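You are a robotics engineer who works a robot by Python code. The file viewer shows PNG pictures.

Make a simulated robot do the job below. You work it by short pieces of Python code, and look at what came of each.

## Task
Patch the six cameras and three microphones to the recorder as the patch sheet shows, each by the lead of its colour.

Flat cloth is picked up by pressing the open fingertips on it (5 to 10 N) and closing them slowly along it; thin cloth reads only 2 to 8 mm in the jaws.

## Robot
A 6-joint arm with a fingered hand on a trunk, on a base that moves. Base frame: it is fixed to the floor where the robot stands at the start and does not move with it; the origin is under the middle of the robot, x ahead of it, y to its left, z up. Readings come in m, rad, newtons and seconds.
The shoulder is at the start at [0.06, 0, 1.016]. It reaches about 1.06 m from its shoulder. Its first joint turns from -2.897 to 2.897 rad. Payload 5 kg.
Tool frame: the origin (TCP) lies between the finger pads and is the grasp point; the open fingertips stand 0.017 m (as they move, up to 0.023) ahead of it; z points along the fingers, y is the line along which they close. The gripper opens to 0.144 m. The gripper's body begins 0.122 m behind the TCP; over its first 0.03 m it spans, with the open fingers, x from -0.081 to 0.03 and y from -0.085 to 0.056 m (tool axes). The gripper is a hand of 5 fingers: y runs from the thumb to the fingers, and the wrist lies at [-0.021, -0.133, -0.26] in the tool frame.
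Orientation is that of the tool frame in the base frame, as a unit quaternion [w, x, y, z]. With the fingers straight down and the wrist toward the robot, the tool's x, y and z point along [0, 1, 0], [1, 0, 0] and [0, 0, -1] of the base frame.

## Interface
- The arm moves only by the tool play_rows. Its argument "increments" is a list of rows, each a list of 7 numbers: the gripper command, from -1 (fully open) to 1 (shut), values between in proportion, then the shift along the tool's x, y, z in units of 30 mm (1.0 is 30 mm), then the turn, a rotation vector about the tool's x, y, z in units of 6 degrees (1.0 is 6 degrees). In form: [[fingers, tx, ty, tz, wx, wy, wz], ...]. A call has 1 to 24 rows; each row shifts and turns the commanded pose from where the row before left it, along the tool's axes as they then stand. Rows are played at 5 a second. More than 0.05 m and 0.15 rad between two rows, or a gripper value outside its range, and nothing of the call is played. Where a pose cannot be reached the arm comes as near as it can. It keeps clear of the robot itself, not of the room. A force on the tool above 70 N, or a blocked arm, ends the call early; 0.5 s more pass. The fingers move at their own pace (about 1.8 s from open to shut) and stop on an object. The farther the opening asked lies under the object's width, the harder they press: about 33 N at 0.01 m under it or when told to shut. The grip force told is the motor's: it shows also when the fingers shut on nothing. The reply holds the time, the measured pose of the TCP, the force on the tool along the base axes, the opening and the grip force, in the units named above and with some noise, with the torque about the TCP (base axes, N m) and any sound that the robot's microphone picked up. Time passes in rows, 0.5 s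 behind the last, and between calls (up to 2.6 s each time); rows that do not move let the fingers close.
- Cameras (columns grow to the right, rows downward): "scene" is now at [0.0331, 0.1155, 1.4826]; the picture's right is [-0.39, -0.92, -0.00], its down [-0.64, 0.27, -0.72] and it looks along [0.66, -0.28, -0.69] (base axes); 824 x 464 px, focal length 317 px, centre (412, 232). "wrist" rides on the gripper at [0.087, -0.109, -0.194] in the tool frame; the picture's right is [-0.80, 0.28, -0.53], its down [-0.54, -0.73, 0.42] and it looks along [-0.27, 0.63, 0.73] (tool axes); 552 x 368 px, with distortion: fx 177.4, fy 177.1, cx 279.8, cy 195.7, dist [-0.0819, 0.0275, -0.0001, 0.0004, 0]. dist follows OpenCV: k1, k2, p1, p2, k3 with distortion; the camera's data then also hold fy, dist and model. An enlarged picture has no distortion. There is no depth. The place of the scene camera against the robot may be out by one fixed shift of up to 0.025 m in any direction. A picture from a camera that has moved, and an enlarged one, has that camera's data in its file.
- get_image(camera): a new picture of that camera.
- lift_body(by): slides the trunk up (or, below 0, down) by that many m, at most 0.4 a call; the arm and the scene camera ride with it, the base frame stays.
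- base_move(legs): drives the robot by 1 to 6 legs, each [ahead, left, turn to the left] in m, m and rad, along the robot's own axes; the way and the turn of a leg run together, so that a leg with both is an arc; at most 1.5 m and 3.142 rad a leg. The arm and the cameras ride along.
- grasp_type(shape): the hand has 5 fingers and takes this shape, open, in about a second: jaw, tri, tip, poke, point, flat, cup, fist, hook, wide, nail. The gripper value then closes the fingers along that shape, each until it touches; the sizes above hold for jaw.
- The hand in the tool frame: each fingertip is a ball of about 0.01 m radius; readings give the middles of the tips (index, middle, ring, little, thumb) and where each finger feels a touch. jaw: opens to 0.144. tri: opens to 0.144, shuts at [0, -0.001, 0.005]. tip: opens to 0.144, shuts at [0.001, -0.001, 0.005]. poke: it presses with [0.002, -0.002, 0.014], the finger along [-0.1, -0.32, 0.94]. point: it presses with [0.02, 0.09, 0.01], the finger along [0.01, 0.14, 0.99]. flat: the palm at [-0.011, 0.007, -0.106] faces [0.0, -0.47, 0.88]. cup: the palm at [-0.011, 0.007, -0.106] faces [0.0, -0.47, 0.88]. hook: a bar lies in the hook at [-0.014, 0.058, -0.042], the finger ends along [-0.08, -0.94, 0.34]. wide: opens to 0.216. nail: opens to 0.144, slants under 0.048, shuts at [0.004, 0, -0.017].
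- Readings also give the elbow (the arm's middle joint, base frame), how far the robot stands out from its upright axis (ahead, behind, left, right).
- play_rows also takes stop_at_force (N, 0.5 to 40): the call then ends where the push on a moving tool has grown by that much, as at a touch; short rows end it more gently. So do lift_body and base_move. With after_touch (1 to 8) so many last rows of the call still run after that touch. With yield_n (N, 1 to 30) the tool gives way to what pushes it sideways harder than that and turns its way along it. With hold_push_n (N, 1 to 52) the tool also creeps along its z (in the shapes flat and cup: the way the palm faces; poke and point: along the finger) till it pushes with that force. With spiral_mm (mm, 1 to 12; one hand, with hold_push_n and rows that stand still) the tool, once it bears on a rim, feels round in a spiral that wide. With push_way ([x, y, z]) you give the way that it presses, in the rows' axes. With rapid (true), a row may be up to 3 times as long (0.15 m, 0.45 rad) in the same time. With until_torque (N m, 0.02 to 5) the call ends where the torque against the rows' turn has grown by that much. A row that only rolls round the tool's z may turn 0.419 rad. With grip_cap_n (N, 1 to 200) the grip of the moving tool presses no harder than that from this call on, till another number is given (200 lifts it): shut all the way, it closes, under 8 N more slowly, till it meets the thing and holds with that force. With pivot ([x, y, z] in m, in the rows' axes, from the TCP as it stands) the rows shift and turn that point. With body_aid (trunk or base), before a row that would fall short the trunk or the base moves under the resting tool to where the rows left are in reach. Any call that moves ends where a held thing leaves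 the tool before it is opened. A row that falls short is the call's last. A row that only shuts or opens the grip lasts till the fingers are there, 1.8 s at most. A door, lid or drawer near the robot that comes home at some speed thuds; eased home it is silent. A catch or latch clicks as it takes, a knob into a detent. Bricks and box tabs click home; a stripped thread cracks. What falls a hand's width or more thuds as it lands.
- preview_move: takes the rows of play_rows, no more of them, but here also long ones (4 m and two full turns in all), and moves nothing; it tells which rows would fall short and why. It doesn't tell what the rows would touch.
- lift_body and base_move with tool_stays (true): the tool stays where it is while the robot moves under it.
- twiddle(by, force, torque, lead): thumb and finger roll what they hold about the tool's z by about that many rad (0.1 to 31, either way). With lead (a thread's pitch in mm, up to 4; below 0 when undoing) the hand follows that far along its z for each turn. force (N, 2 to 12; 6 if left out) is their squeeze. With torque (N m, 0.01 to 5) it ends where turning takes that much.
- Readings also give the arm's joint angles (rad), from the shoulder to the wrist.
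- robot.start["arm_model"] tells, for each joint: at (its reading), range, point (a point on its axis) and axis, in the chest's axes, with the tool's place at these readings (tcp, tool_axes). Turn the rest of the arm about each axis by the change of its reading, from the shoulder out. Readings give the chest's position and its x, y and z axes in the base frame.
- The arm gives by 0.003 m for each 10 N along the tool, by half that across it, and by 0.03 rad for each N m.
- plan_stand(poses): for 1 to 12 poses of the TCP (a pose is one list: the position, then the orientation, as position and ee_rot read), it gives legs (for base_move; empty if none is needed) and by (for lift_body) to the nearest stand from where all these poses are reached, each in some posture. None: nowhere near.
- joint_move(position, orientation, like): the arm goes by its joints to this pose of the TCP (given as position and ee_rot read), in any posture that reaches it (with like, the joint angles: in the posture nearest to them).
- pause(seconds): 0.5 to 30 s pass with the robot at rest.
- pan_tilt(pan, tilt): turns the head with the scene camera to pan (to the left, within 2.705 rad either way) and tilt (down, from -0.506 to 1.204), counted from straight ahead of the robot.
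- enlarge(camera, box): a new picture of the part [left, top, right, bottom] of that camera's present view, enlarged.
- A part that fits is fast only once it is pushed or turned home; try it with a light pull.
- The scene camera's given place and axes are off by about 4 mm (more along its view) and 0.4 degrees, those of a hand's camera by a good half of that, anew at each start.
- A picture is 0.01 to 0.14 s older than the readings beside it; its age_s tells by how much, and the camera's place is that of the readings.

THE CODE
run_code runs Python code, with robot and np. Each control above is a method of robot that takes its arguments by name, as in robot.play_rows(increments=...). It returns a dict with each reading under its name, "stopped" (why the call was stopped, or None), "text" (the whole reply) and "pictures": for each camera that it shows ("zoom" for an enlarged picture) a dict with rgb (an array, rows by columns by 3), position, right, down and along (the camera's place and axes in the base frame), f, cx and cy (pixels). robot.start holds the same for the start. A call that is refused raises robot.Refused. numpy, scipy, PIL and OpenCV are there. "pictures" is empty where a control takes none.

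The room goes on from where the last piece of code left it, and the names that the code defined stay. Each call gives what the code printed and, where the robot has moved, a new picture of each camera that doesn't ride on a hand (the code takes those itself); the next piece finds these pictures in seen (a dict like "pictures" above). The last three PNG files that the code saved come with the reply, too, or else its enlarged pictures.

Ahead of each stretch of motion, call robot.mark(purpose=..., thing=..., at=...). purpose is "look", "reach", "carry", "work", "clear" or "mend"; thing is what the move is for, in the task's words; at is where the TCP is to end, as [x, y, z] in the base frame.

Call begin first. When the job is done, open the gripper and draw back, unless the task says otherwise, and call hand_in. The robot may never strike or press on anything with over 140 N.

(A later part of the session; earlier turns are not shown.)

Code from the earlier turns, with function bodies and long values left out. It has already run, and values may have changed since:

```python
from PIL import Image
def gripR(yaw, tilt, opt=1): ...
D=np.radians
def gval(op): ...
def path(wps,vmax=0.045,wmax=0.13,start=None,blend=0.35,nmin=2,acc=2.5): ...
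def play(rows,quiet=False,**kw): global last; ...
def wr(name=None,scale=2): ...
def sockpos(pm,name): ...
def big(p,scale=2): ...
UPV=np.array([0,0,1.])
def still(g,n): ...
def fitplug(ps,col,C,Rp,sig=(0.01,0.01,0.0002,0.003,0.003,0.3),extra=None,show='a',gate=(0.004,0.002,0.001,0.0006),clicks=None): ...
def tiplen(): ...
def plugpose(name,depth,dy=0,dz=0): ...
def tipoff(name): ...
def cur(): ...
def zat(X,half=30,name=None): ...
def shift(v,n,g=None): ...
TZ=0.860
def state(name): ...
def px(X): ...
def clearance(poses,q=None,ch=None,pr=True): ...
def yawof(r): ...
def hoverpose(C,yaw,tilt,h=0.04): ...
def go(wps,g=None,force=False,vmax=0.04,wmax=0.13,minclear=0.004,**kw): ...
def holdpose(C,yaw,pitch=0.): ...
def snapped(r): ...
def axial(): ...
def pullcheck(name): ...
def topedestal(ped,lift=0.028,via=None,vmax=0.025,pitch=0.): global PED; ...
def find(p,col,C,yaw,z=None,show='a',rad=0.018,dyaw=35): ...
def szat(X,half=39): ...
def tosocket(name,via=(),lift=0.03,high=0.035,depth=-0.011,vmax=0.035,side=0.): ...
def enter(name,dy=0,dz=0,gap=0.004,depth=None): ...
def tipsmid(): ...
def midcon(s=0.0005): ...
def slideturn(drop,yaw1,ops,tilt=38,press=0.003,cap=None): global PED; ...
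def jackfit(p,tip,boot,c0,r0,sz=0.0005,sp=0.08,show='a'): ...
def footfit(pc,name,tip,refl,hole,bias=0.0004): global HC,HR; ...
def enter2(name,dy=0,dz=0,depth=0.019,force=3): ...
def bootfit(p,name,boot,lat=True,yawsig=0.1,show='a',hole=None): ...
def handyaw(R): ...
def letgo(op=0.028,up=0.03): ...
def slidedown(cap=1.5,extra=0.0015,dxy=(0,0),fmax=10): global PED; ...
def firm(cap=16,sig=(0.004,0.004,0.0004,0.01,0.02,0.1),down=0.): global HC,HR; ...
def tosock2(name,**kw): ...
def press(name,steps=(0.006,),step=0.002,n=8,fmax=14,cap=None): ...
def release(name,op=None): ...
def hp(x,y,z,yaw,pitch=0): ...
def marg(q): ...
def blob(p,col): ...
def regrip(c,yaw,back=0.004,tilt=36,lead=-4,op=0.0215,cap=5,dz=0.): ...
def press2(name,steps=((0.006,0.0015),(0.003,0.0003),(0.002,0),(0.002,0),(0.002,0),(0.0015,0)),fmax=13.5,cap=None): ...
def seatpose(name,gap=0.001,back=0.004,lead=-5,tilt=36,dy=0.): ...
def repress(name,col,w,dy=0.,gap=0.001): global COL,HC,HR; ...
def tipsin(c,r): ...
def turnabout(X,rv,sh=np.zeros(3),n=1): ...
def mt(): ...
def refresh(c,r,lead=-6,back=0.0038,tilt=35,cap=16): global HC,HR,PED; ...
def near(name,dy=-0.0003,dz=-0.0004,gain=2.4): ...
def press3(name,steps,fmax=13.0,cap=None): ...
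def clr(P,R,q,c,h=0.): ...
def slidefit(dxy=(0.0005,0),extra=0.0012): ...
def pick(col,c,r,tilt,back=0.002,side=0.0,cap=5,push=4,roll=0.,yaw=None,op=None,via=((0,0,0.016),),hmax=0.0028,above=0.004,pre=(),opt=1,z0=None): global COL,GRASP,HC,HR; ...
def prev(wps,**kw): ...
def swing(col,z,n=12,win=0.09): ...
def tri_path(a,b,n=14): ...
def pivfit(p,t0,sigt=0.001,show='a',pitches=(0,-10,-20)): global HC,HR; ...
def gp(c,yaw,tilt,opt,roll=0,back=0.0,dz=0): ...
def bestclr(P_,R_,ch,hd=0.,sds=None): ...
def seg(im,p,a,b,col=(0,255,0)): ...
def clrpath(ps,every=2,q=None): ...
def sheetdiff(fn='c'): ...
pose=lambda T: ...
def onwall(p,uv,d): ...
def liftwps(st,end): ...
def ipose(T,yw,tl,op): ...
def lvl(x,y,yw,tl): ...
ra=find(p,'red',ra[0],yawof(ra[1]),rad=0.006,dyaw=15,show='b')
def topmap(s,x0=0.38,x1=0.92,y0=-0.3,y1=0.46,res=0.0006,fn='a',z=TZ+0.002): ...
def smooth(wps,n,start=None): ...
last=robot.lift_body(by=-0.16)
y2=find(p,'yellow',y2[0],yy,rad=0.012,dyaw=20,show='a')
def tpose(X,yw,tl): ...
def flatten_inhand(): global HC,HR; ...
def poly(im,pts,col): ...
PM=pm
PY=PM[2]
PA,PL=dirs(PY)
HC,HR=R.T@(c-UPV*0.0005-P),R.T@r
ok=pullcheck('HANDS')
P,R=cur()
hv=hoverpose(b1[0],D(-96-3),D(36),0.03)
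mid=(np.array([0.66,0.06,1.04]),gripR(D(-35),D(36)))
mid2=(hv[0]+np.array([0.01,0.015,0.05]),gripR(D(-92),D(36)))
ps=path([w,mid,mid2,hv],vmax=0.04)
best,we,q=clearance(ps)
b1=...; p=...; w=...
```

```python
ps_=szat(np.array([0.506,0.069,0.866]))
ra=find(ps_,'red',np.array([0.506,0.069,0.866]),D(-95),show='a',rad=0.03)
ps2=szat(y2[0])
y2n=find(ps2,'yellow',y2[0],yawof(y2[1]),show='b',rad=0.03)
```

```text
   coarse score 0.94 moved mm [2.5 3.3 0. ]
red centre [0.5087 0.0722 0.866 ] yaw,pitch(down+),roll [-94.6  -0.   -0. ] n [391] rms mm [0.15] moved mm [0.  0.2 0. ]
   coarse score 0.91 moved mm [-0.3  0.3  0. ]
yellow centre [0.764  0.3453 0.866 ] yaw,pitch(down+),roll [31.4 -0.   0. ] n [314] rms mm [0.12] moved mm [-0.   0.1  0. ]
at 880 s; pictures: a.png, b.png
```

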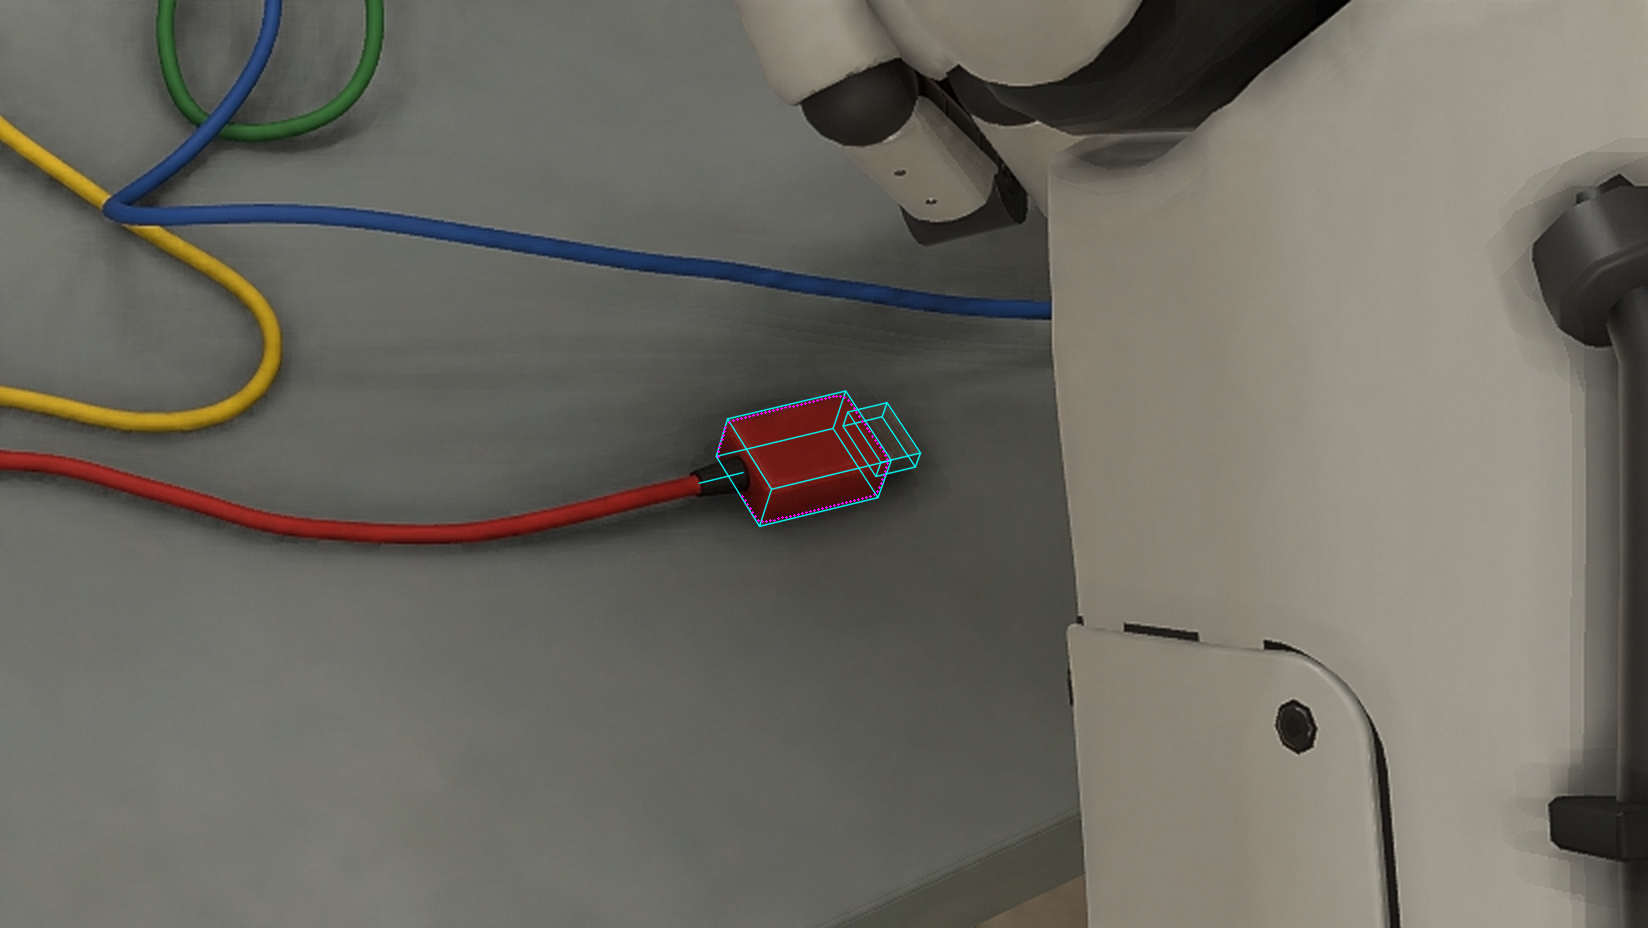

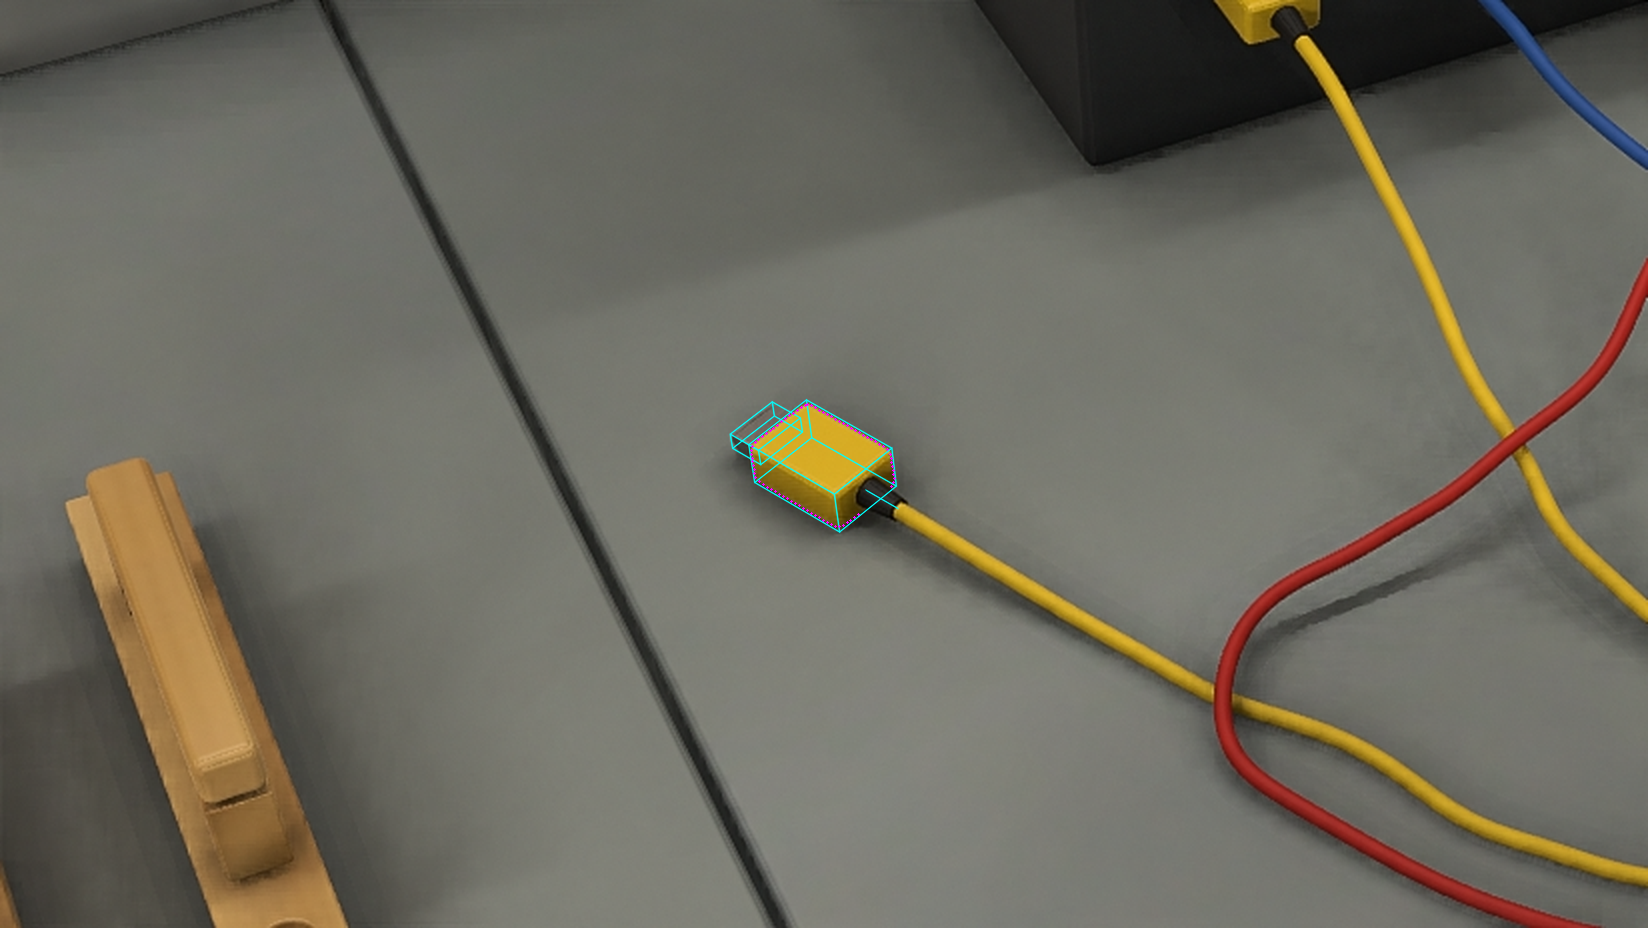

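```python
y2=y2n
pick('blue',*b1,D(36),back=0.004,cap=6,op=0.025,yaw=yawof(b1[1])-D(3),via=((0,0,0.014),))
```

```text
ikerr 0.0000 maxdj 0.03 q [-0.09  0.71  0.    1.42 -1.29  2.06  2.65] j2min 0.70 {'table': (0.023, 'iDIP', 3)}
   tips [[0.4869, -0.0522, 0.8744], [0.5344, -0.0595, 0.8756]] touch [(4, [0.5363, -0.0604, 0.8593])]
   pinch height 0.0144 xy error [-0.7 -0.4]
   tips [[0.4952, -0.052, 0.8742], [0.5312, -0.0574, 0.8756]] touch [(0, [0.5032, -0.0523, 0.8725]), (4, [0.5257, -0.0575, 0.868])]
   grip 6.0 [0.001, 0.0164, 0.0052] [0.001, -0.02, 0.0034]
blue centre [ 0.5114 -0.0593  0.8656] yaw,pitch(down+),roll [-97.3  -2.   -0.7] n [462] rms mm [0.26] moved mm [-0.2 -0.1 -0.4]
   tips mid in plug [-4.2  1.3  9.3]
at 885 s; pictures: scene, a.png
```

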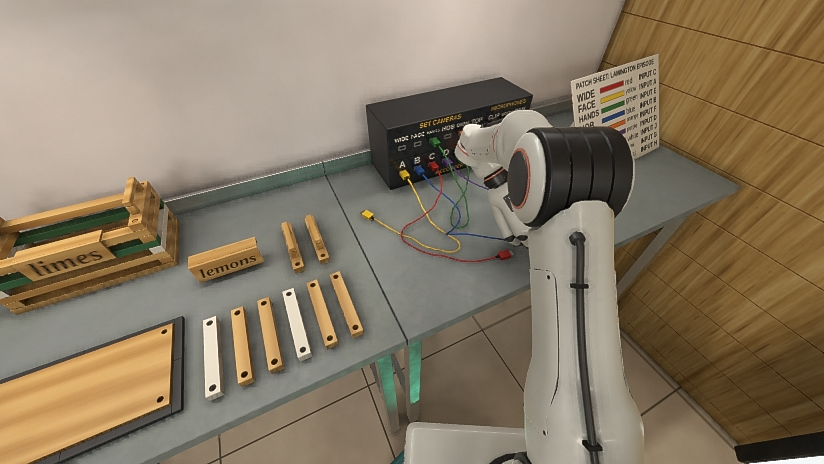

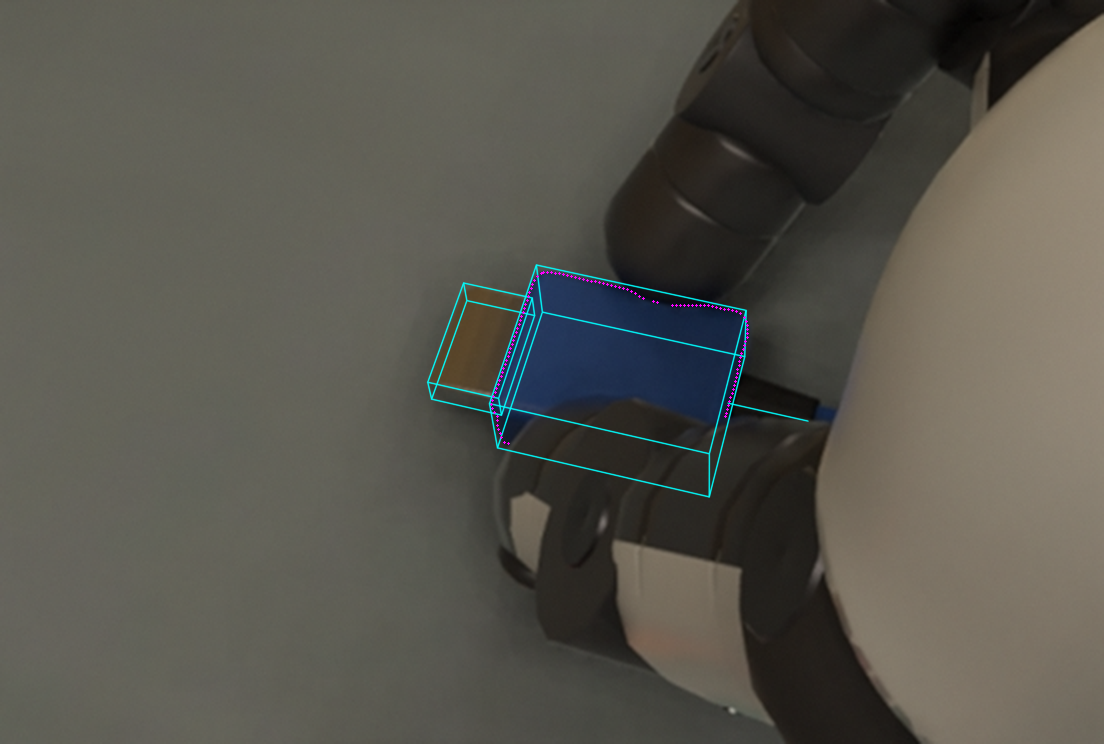

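```python
flatten_inhand()
p=topedestal(ra,lift=0.03,vmax=0.02)
print(last['finger_force'],last['opening'])
```

```text
ikerr 0.0000 maxdj 0.03 q [-0.31  0.58  0.    1.59 -1.2   2.12  2.77] j2min 0.57 {'table': (0.027, 'iDIP', 0)}
t 887.5 | position [0.5113, 0.0811, 0.8932] | ee_rot [-0.231, -0.627, 0.715, -0.203] | ft_force [-0.5, 0.6, -0.2] | ft_torque [0.0, -0.05, 0.03] | opening 0.0155 | finger_force 3.4 | joint angles [-0.309, 0.586, 0.0, 1.581, -1.204, 2.117, 2.77]
   > touch: [[-0.001, 0.0095, 0.0072], -, -, -, [-0.0005, -0.0113, 0.0068]]
   > joints allow a turn about the tool's z of: [0.175, -3.142]
   tips [0.0011, 0.017, 0.006] [0.0001, -0.0197, 0.0037] stopped: None
   tips [[0.4939, 0.0789, 0.889], [0.5305, 0.0763, 0.8903]] touch [(0, [0.5014, 0.079, 0.8868]), (4, [0.522, 0.0761, 0.8874])]
   over pedestal by mm [1.3 0.  4.1]
3.4 0.0155
at 887 s; pictures: scene, a.png
```

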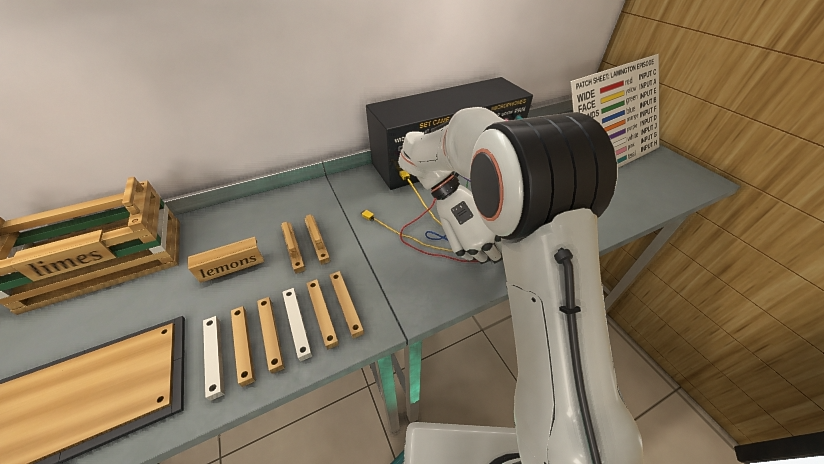

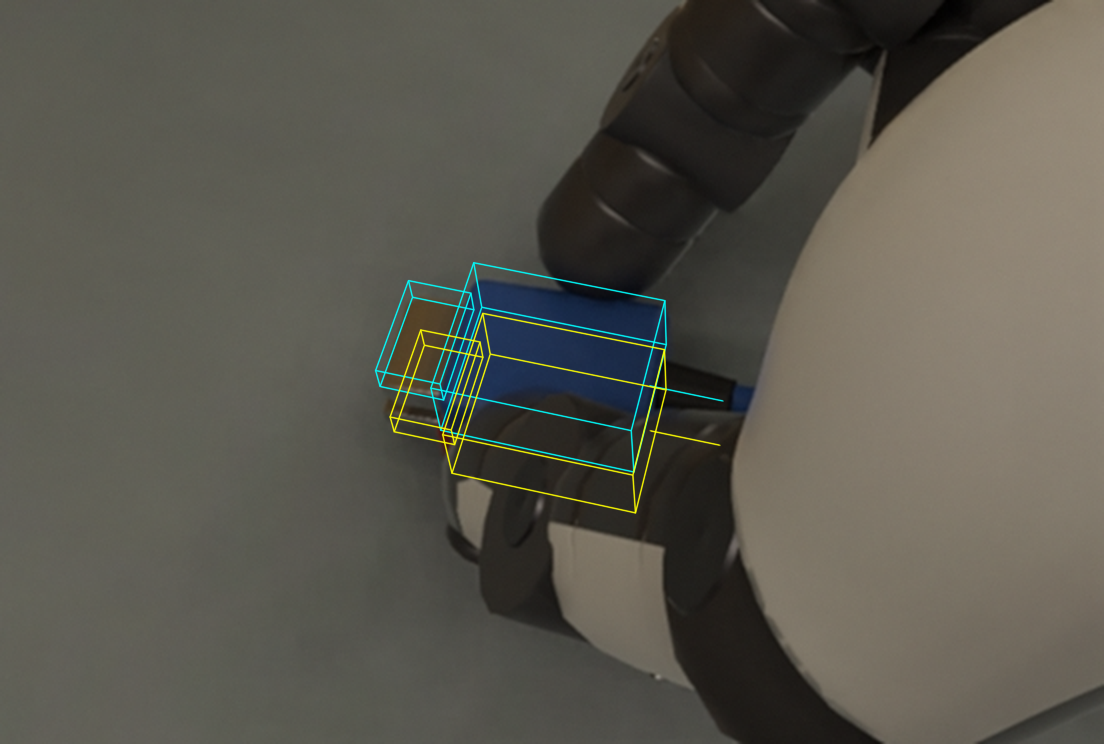

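```python
P,R=cur();c,r=fitplug(p,'blue',P+R@HC,R@HR,sig=(0.003,0.002,0.002,0.1,0.3,0.1),extra=midcon(0.001),gate=(0.003,0.0015,0.0007),show='b');tipsin(c,r)
c,r=slidefit((0.0005,0),extra=0.0008)
```

```text
blue centre [0.5108 0.0733 0.8812] yaw,pitch(down+),roll [-91.2  -2.2   2.6] n [422] rms mm [0.18] moved mm [-0.6  0.7 -0.8]
   tips in plug (index, thumb) [[-4.6, -17.4, 9.2], [-2.7, 19.3, 8.8]] grip 3.4
   tips [[0.491, 0.0779, 0.8762], [0.526, 0.0741, 0.8774]] touch [(0, [0.4981, 0.0775, 0.875]), (4, [0.5177, 0.076, 0.8769])]
   stopped False F [-0.5, -0.2, 1.4] grip 1.4 tips above axis mm -1.2
[0.0011, 0.0162, 0.0055] [0.0012, -0.019, 0.0041] 0.0141
blue centre [0.5069 0.0713 0.8778] yaw,pitch(down+),roll [-93.1  -3.2   0.9] n [589] rms mm [0.22] moved mm [ 1.3 -1.3 -0.2]
   tips in plug (index, thumb) [[-6.3, -16.2, -0.7], [-4.3, 19.0, -0.2]] grip 1.4
at 890 s; pictures: scene, b.png, a.png
```

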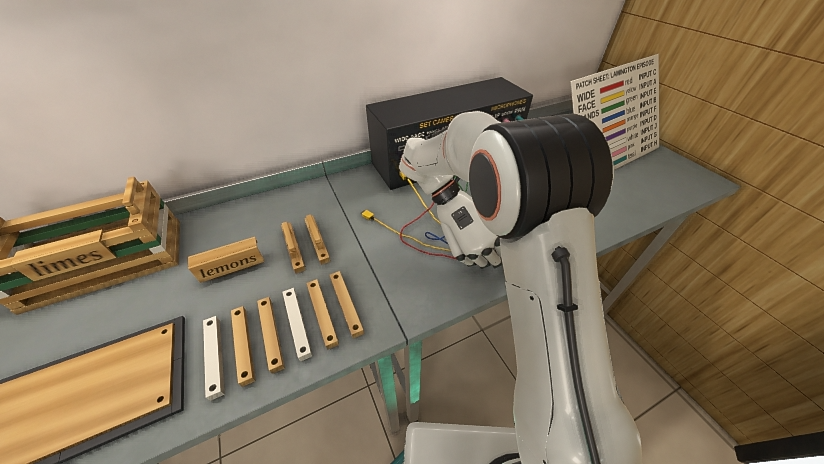

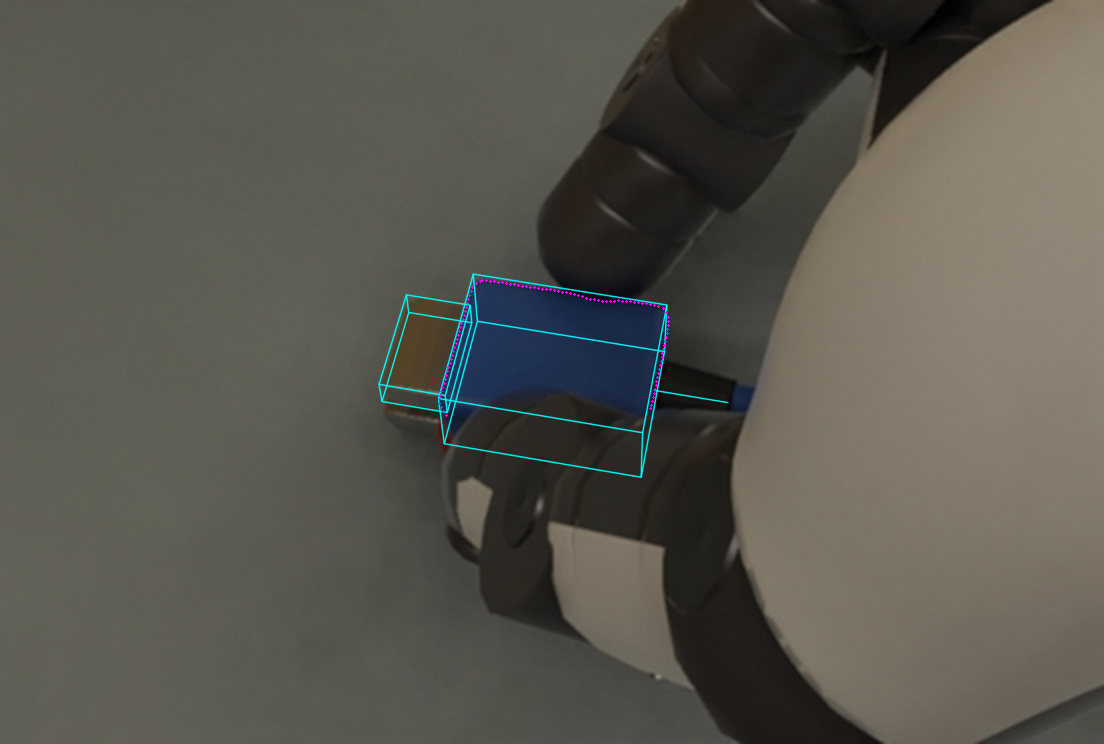

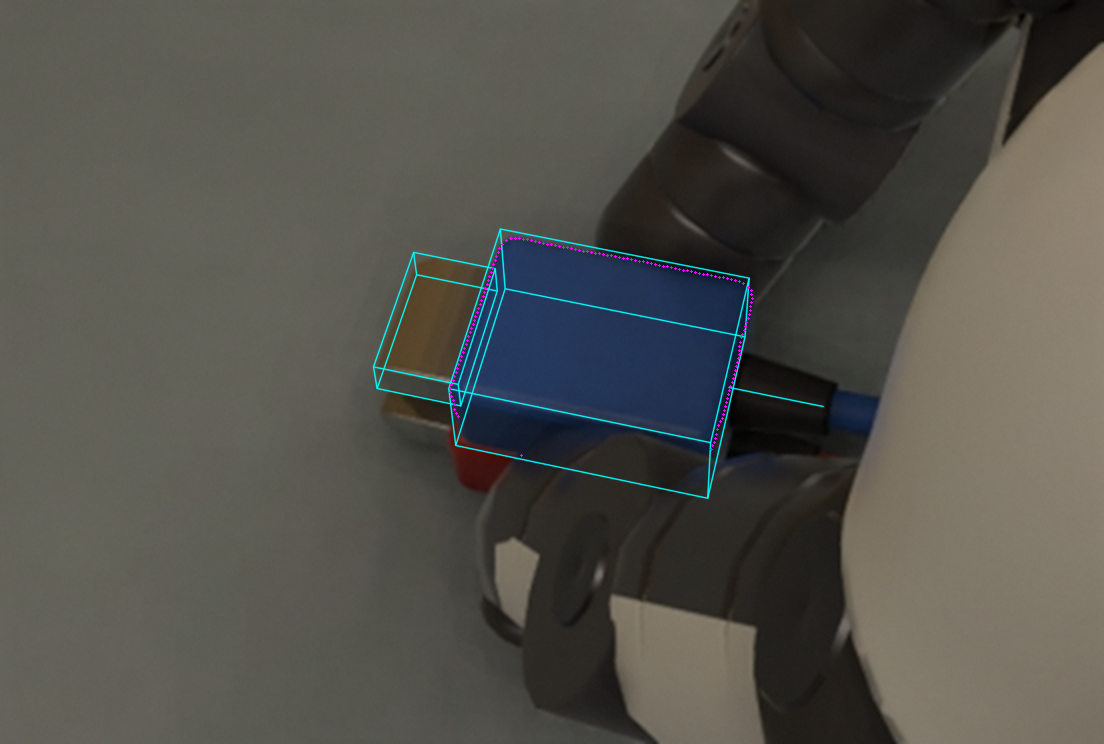

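```python
PED=(np.r_[c[:2],TZ+0.018],yawof(r));P,R=cur();HC,HR=R.T@(c-P),R.T@r
p,c,r=firm(cap=14);tipsin(c,r)
P,R=cur();T0b=((np.array(last['fingertips'])[[0,4]]@R.T+P-c)@r*1000).round(1).tolist();print(T0b)
sp,sr=plugpose('HOB',-0.008);print(sp)
```

```text
grip 5.7 F [0.1, -0.1, 1.2]
blue centre [0.5071 0.0714 0.8779] yaw,pitch(down+),roll [-93.9  -2.2   0.1] n [624] rms mm [0.22] moved mm [-0.1 -1.2 -0.1]
   tips mid in plug [-4.9  1.6 -0.6] in-hand tilt 33.5
   tips in plug (index, thumb) [[-5.4, -15.4, -1.2], [-4.4, 18.7, 0.1]] grip 5.7
[[-5.4, -15.4, -1.2], [-4.4, 18.7, 0.1]]
[0.8269 0.0639 0.9983]
at 891 s; pictures: scene, b.png
```

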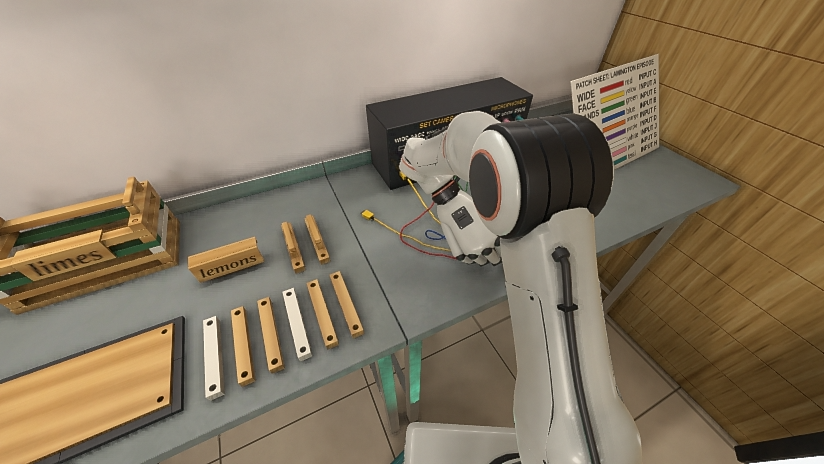

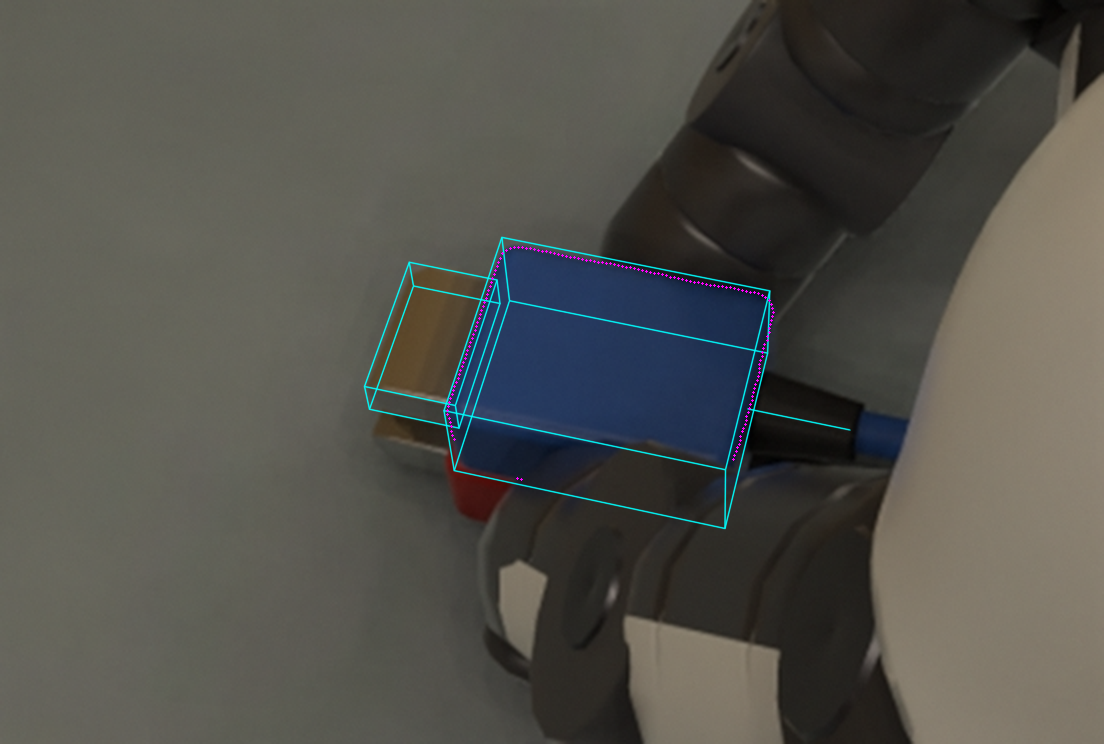

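```python
via=[holdpose(np.array([0.60,0.06,1.0]),D(-50)),holdpose(np.array([0.74,0.058,1.035]),D(-3))]
p,c,r=tosocket('HOB',via=via,lift=0.045,high=0.025,depth=-0.008,vmax=0.03)
for i in range(2): robot.get_image(camera='wrist')
P,R=cur();p=zat(P+R@(HC+HR[:,0]*0.008),34)
res=pivfit(p,T0b,pitches=(0,),show='b')
c,r=res[0]
print((np.array([PA,PL,UPV])@(c+r[:,0]*tiplen()-sockpos(PM,'HOB'))*1000).round(1), np.degrees(PY))
```

```text
ikerr 0.0000 maxdj 0.14 q [-0.24  0.48  0.    1.47 -1.1   0.83  1.9 ] j2min 0.22 {'panel': (0.024, 'ttip', 18), 'table': (0.034, 'iDIP', 0)}
None
pinch-socket [-36.7  -0.9  -1.2] F [-0.  -0.1  0.2] T [-0.02, -0.02, -0.01] grip 6.1 op 0.0105 tips [0.0014 0.0151 0.0059] [-0.0002 -0.0174  0.004 ] []
panel fit at HOB back -0.1 left 0.0 mm, yaw 4.98 deg, corr 0.44
tip-socket mm [-8.5 -0.9 -0.4]
blue centre [0.8351 0.0637 0.9948] yaw,pitch(down+),roll [ 5.9 -1.8 -1.2] n [456] rms mm [0.17] moved mm [0.6 0.9 0. ]
   tips in plug (index, thumb) [[-5.6, -15.1, -1.0], [-5.3, 17.5, 0.2]] grip 6.1
[-8.6 -0.7  0.1] 4.978602024063479
at 895 s; pictures: scene, c.png, a.png, b.png
```

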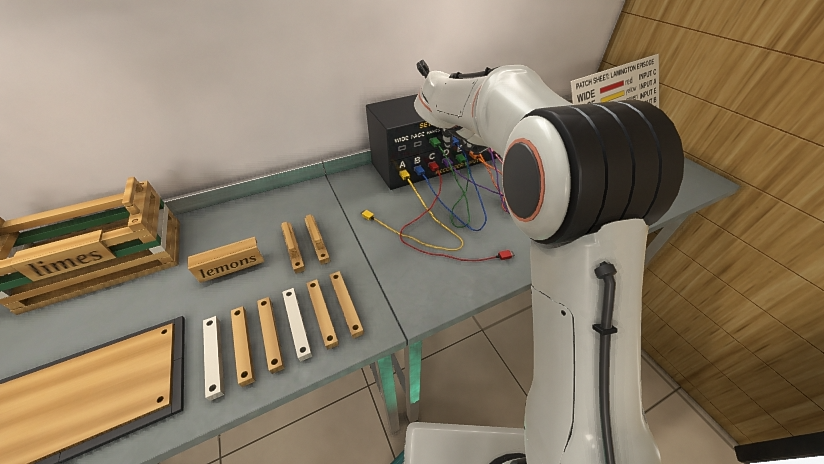

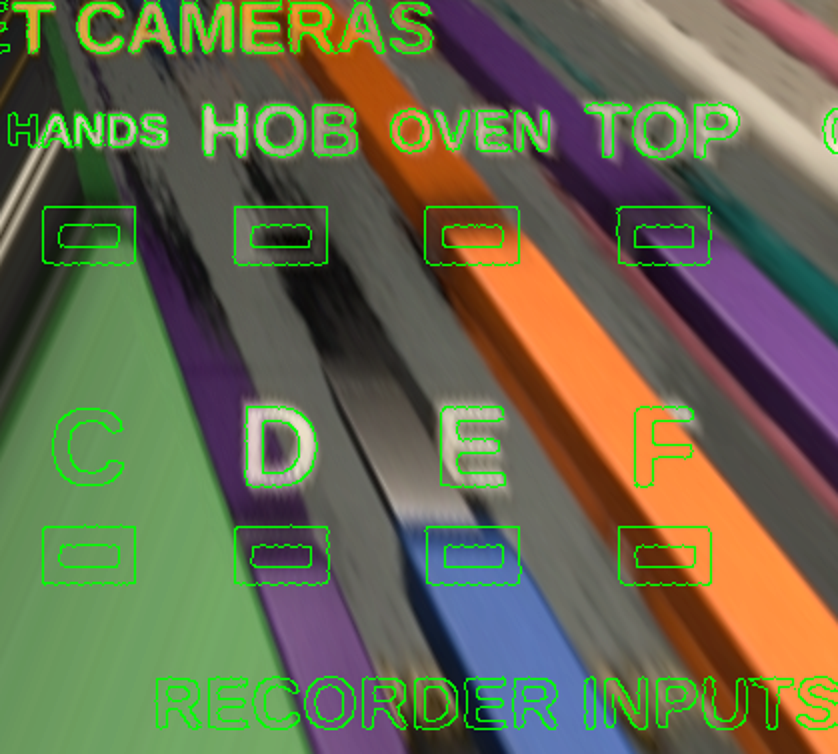

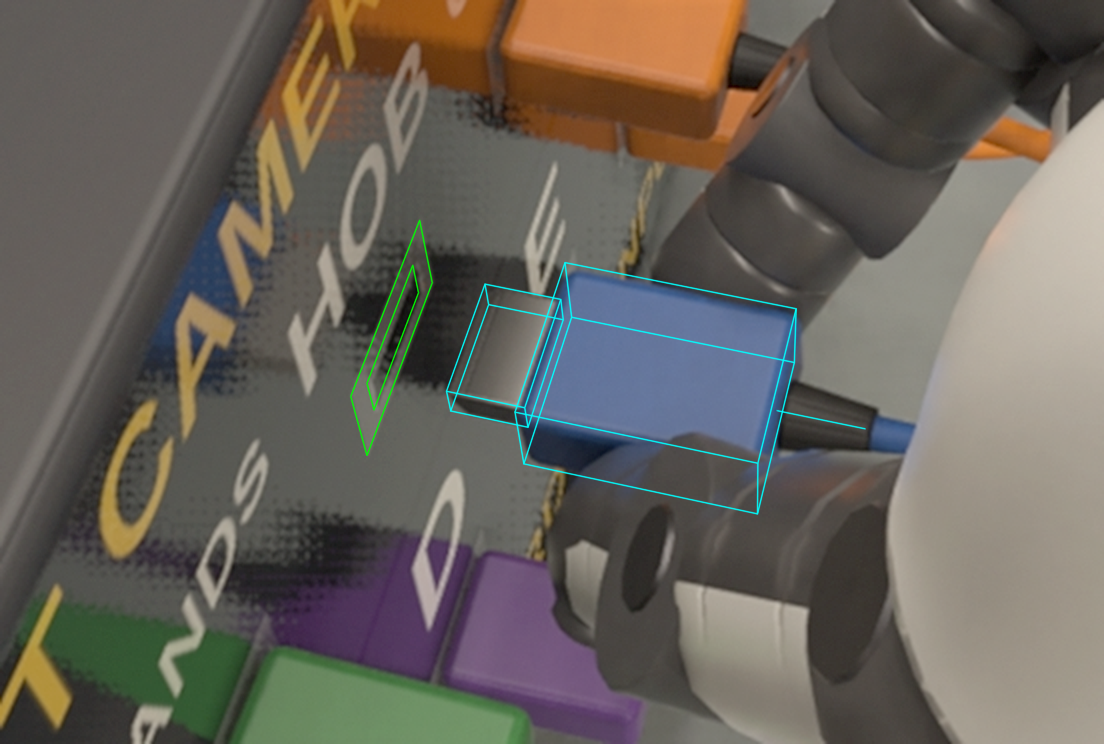

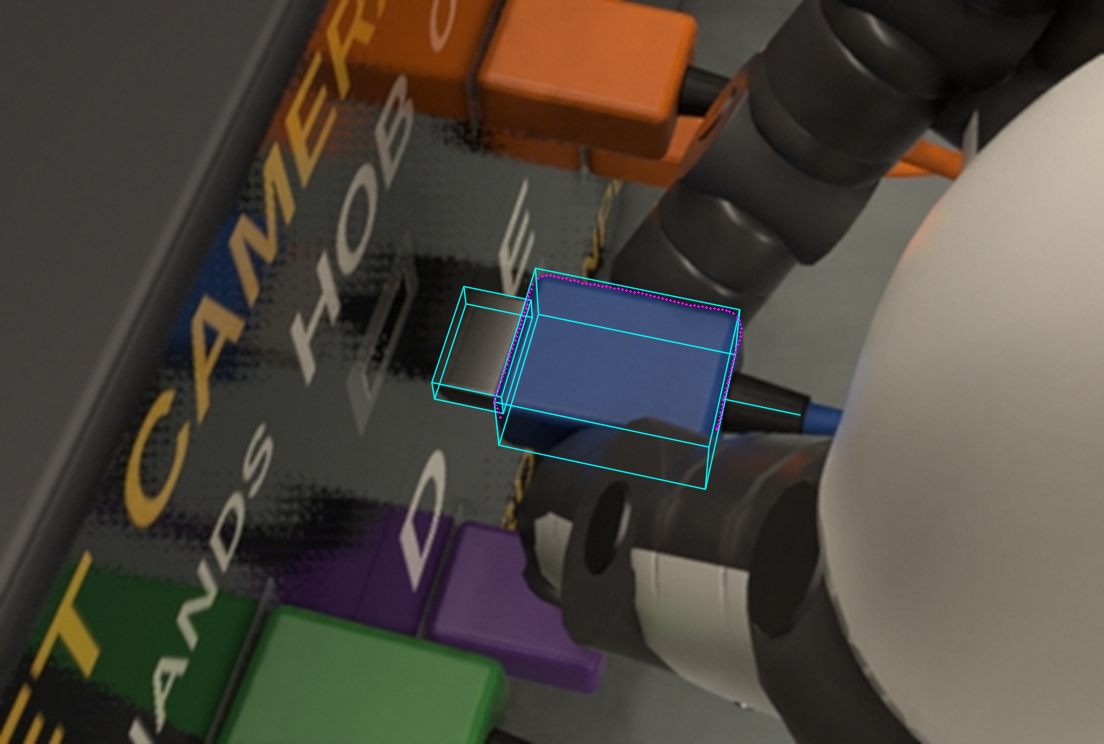

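```python
robot.mark(purpose='work',thing='blue plug into HOB',at=list(map(float,plugpose('HOB',0.009)[0])))
r_=enter('HOB',0.0006,0.0002,gap=0.008)
for i in range(2): robot.get_image(camera='wrist')
P,R=cur();p=zat(P+R@(HC+HR[:,0]*0.008),24)
Image.fromarray(np.clip(big(p).astype(float)*2,0,255).astype(np.uint8)).save('b.png')
```

```text
True [ 2.5 -1.3 -1.2]
pinch-socket [-25.3  -0.5  -2. ] F [-3.4 -0.7  0.1] T [-0.01, 0.01, -0.03] grip 10.7 op 0.0119 tips [0.0014 0.0151 0.0059] [-0.0002 -0.0174  0.004 ] []
at 897 s; pictures: scene, b.png
```

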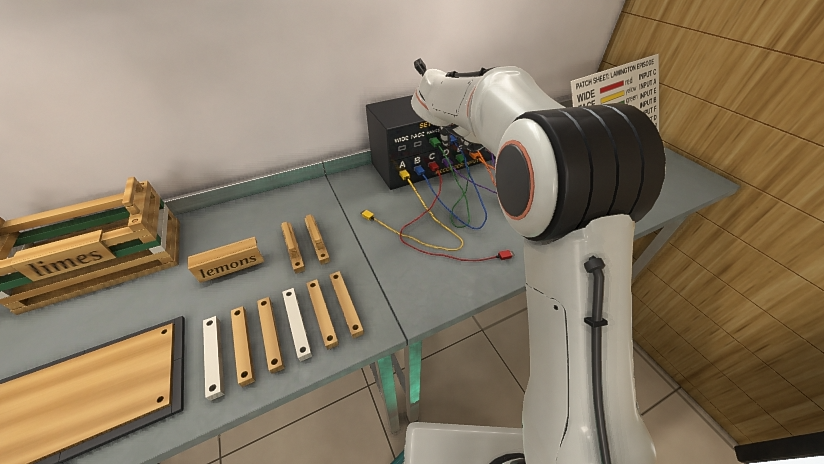

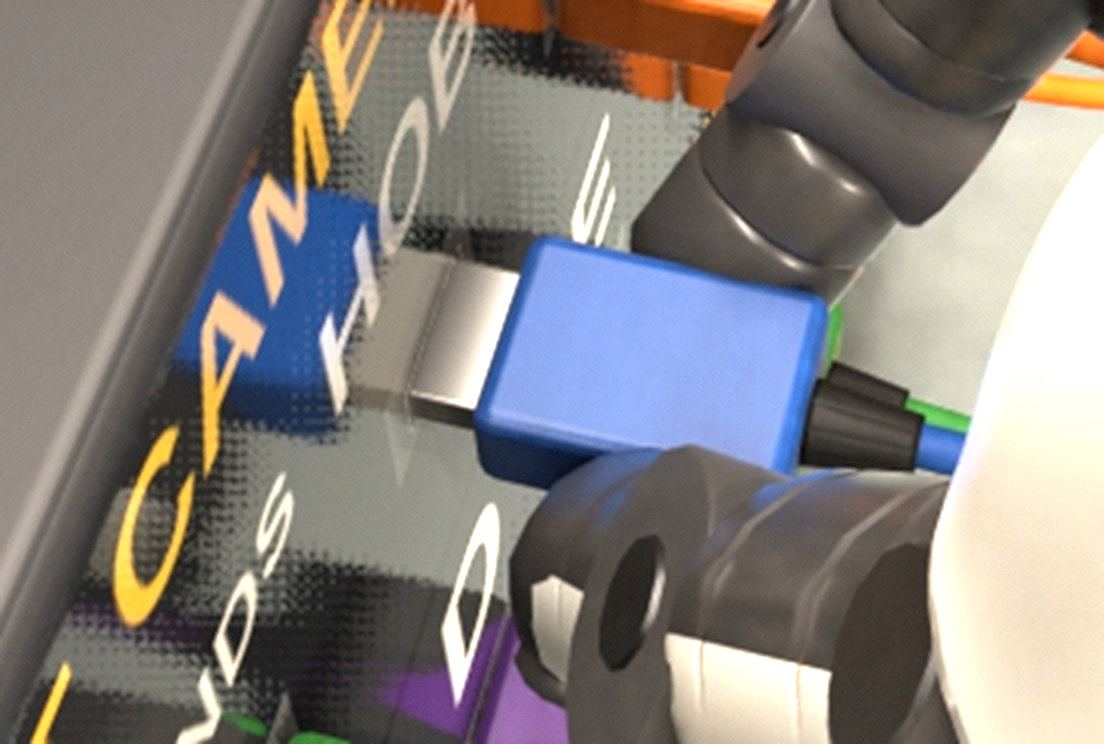

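```python
r_=play(shift(PA*0.005+PL*0.0012+UPV*0.0011,2)+still(1,1),grip_cap_n=16,quiet=True);state('HOB');print(snapped(r_),tipoff('HOB').round(1))
def view(g=2,half=24,fn='b'):
    for i in range(2): robot.get_image(camera='wrist')
    P,R=cur();p=zat(P+R@(HC+HR[:,0]*0.008),half)
    Image.fromarray(np.clip(big(p).astype(float)*g,0,255).astype(np.uint8)).save(fn+'.png');return p
p=view()
```

```text
pinch-socket [-22.3   0.1  -2.6] F [-8.9 -1.3 -0.6] T [0.02, 0.08, -0.07] grip 15.7 op 0.0109 tips [0.0017 0.0147 0.0067] [-0.0008 -0.0176  0.0039] []
False [ 5.5 -0.8 -1.9]
at 898 s; pictures: scene, b.png
```

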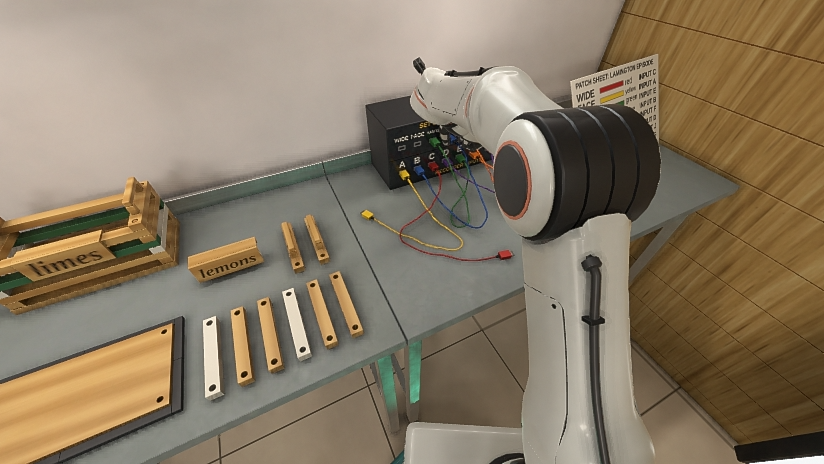

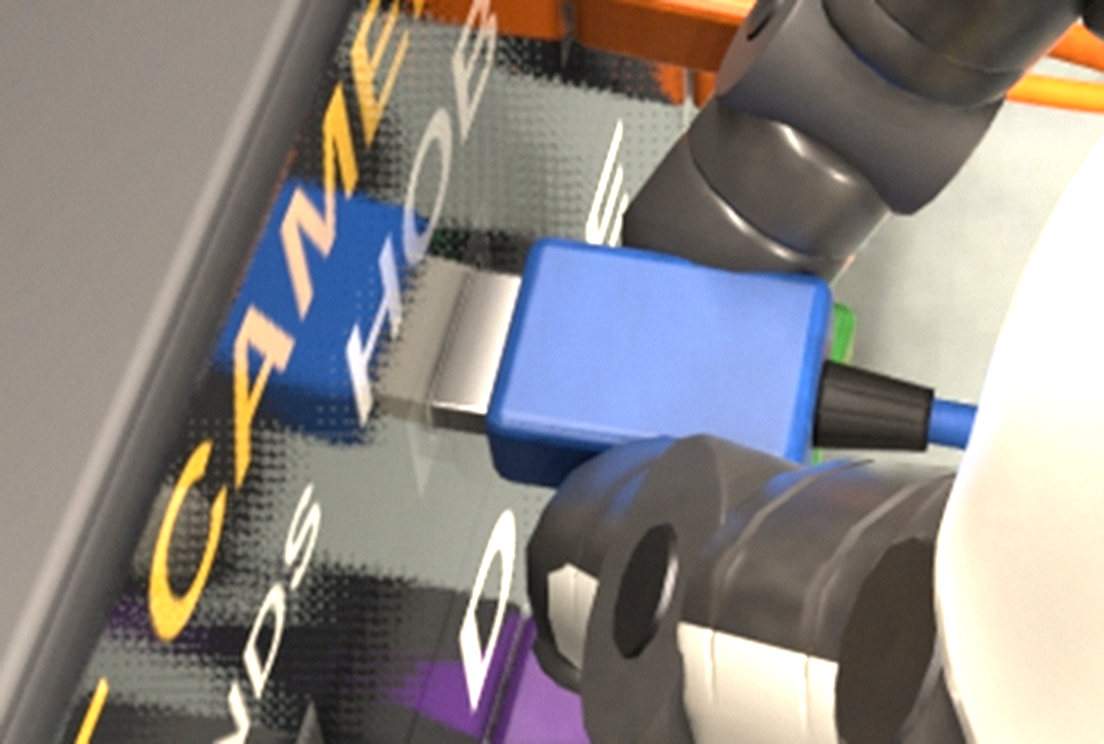

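```python
r_=play(shift(PA*0.0035+PL*0.0006+UPV*0.001,1)+still(1,1),quiet=True);state('HOB');ok=snapped(r_);print(ok,tipoff('HOB').round(1))
if not ok and -axial()<14: ok=press3('HOB',((0.0025,0.0),),fmax=15)
p=view()
```

```text
pinch-socket [-21.2   0.5  -1.8] F [-12.5  -3.2  -1.4] T [0.02, 0.05, -0.06] grip 16.1 op 0.0109 tips [0.0026 0.0159 0.0061] [-0.0017 -0.0158  0.0042] []
False [ 6.6 -0.5 -1.1]
pinch-socket [-17.1  -0.3  -2.2] F [-10.4  -2.4  -2. ] T [0.02, 0.05, -0.11] grip 15.8 op 0.0123 tips [0.0026 0.0159 0.0061] [-0.001  -0.0162  0.0029] ['heard: snap']
snap [10.7 -1.2 -1.6]
at 899 s; pictures: scene, b.png
```

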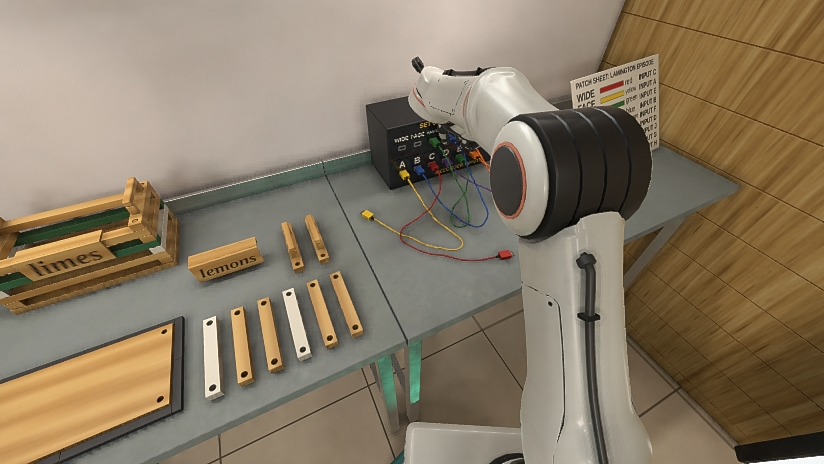

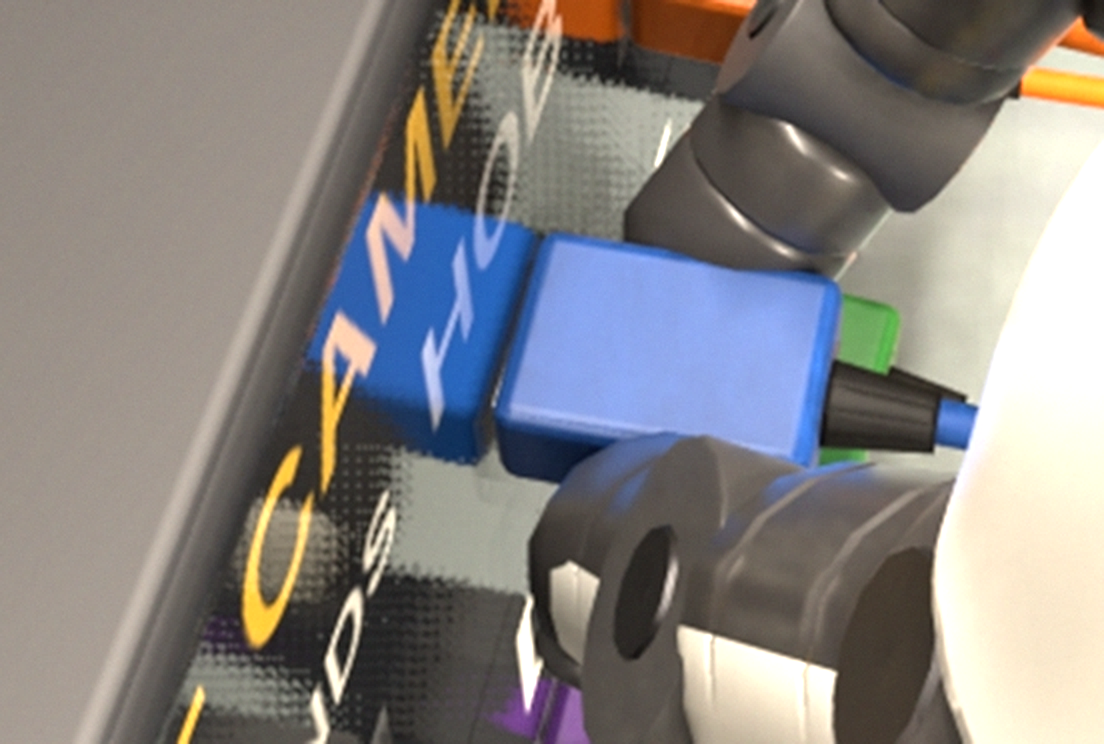

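```python
ok=pullcheck('HOB');print(ok);p=view(fn='b')
ps_=szat(ra[0]);ra=find(ps_,'red',ra[0],yawof(ra[1]),show=None,rad=0.03)
P,R=cur();w=(P-R[:,2]*0.035+UPV*0.004,R)
hv=hoverpose(ra[0],yawof(ra[1])-D(3),D(36),0.03)
mid=(np.array([0.66,0.07,1.05]),gripR(D(-35),D(36)))
mid2=(hv[0]+np.array([0.01,0.01,0.05]),gripR(D(-90),D(36)))
ps=path([w,mid,mid2,hv],vmax=0.04);best,we,q=clearance(ps);print(len(ps))
if ok and we<0.002 and min(v[0] for v in best.values())>0.0:
    w=release('HOB',op=0.026)
    robot.mark(purpose='reach',thing='free red plug on the table',at=list(map(float,hv[0])))
    r_=go([w,mid,mid2,hv],g=gval(0.026),minclear=0.0)
    wr();wr();p=zat(ra[0],30);ra=find(p,'red',ra[0],yawof(ra[1]))
```

```text
pinch-socket [-19.7   2.2  -1.8] F [ 0.  -2.9 -2.5] T [-0.05, -0.01, -0.02] grip 15.8 op 0.0124 tips [0.0022 0.0157 0.0059] [ 0.0008 -0.0175  0.0037] []
pinch-socket [-19.9   1.8  -2.6] F [ 2.5 -3.5 -3.3] T [0.0, 0.01, -0.03] grip 16.2 op 0.0124 tips [0.0022 0.0157 0.0059] [ 0.0024 -0.0166  0.0033] []
True
   coarse score 0.93 moved mm [-0.9 -1.2  0. ]
red centre [0.5081 0.0709 0.866 ] yaw,pitch(down+),roll [-97.2  -0.    0. ] n [393] rms mm [0.12] moved mm [0.1 0.3 0. ]
ikerr 0.0000 maxdj 0.13 q [-0.31  0.61  0.    1.51 -1.23  2.21  2.73] j2min 0.26 {'panel': (0.016, 'ttip', 0), 'table': (0.047, 'iDIP', 16)}
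17
ikerr 0.0000 maxdj 0.13 q [-0.31  0.61  0.    1.51 -1.23  2.22  2.73] j2min 0.26 {'panel': (0.016, 'ttip', 0), 'table': (0.047, 'iDIP', 16)}
t 906.4 | position [0.5185, 0.0897, 0.9039] | ee_rot [-0.237, -0.609, 0.73, -0.2] | ft_force [-0.5, -0.1, 0.5] | ft_torque [0.03, 0.03, -0.01] | opening 0.0254 | finger_force 0.0 | joint angles [-0.316, 0.611, 0.0, 1.51, -1.236, 2.218, 2.731]
   > joints allow a turn about the tool's z of: [0.175, -3.316]
   tips [0.0015, 0.0224, 0.0067] [0.0002, -0.0252, 0.0038] stopped: None
   coarse score 0.82 moved mm [-1.2 -0.7  0. ]
red centre [0.5068 0.0703 0.866 ] yaw,pitch(down+),roll [-97.   0.   0.] n [501] rms mm [0.13] moved mm [-0.1 -0.1  0. ]
at 906 s; pictures: scene, b.png, a.png
```

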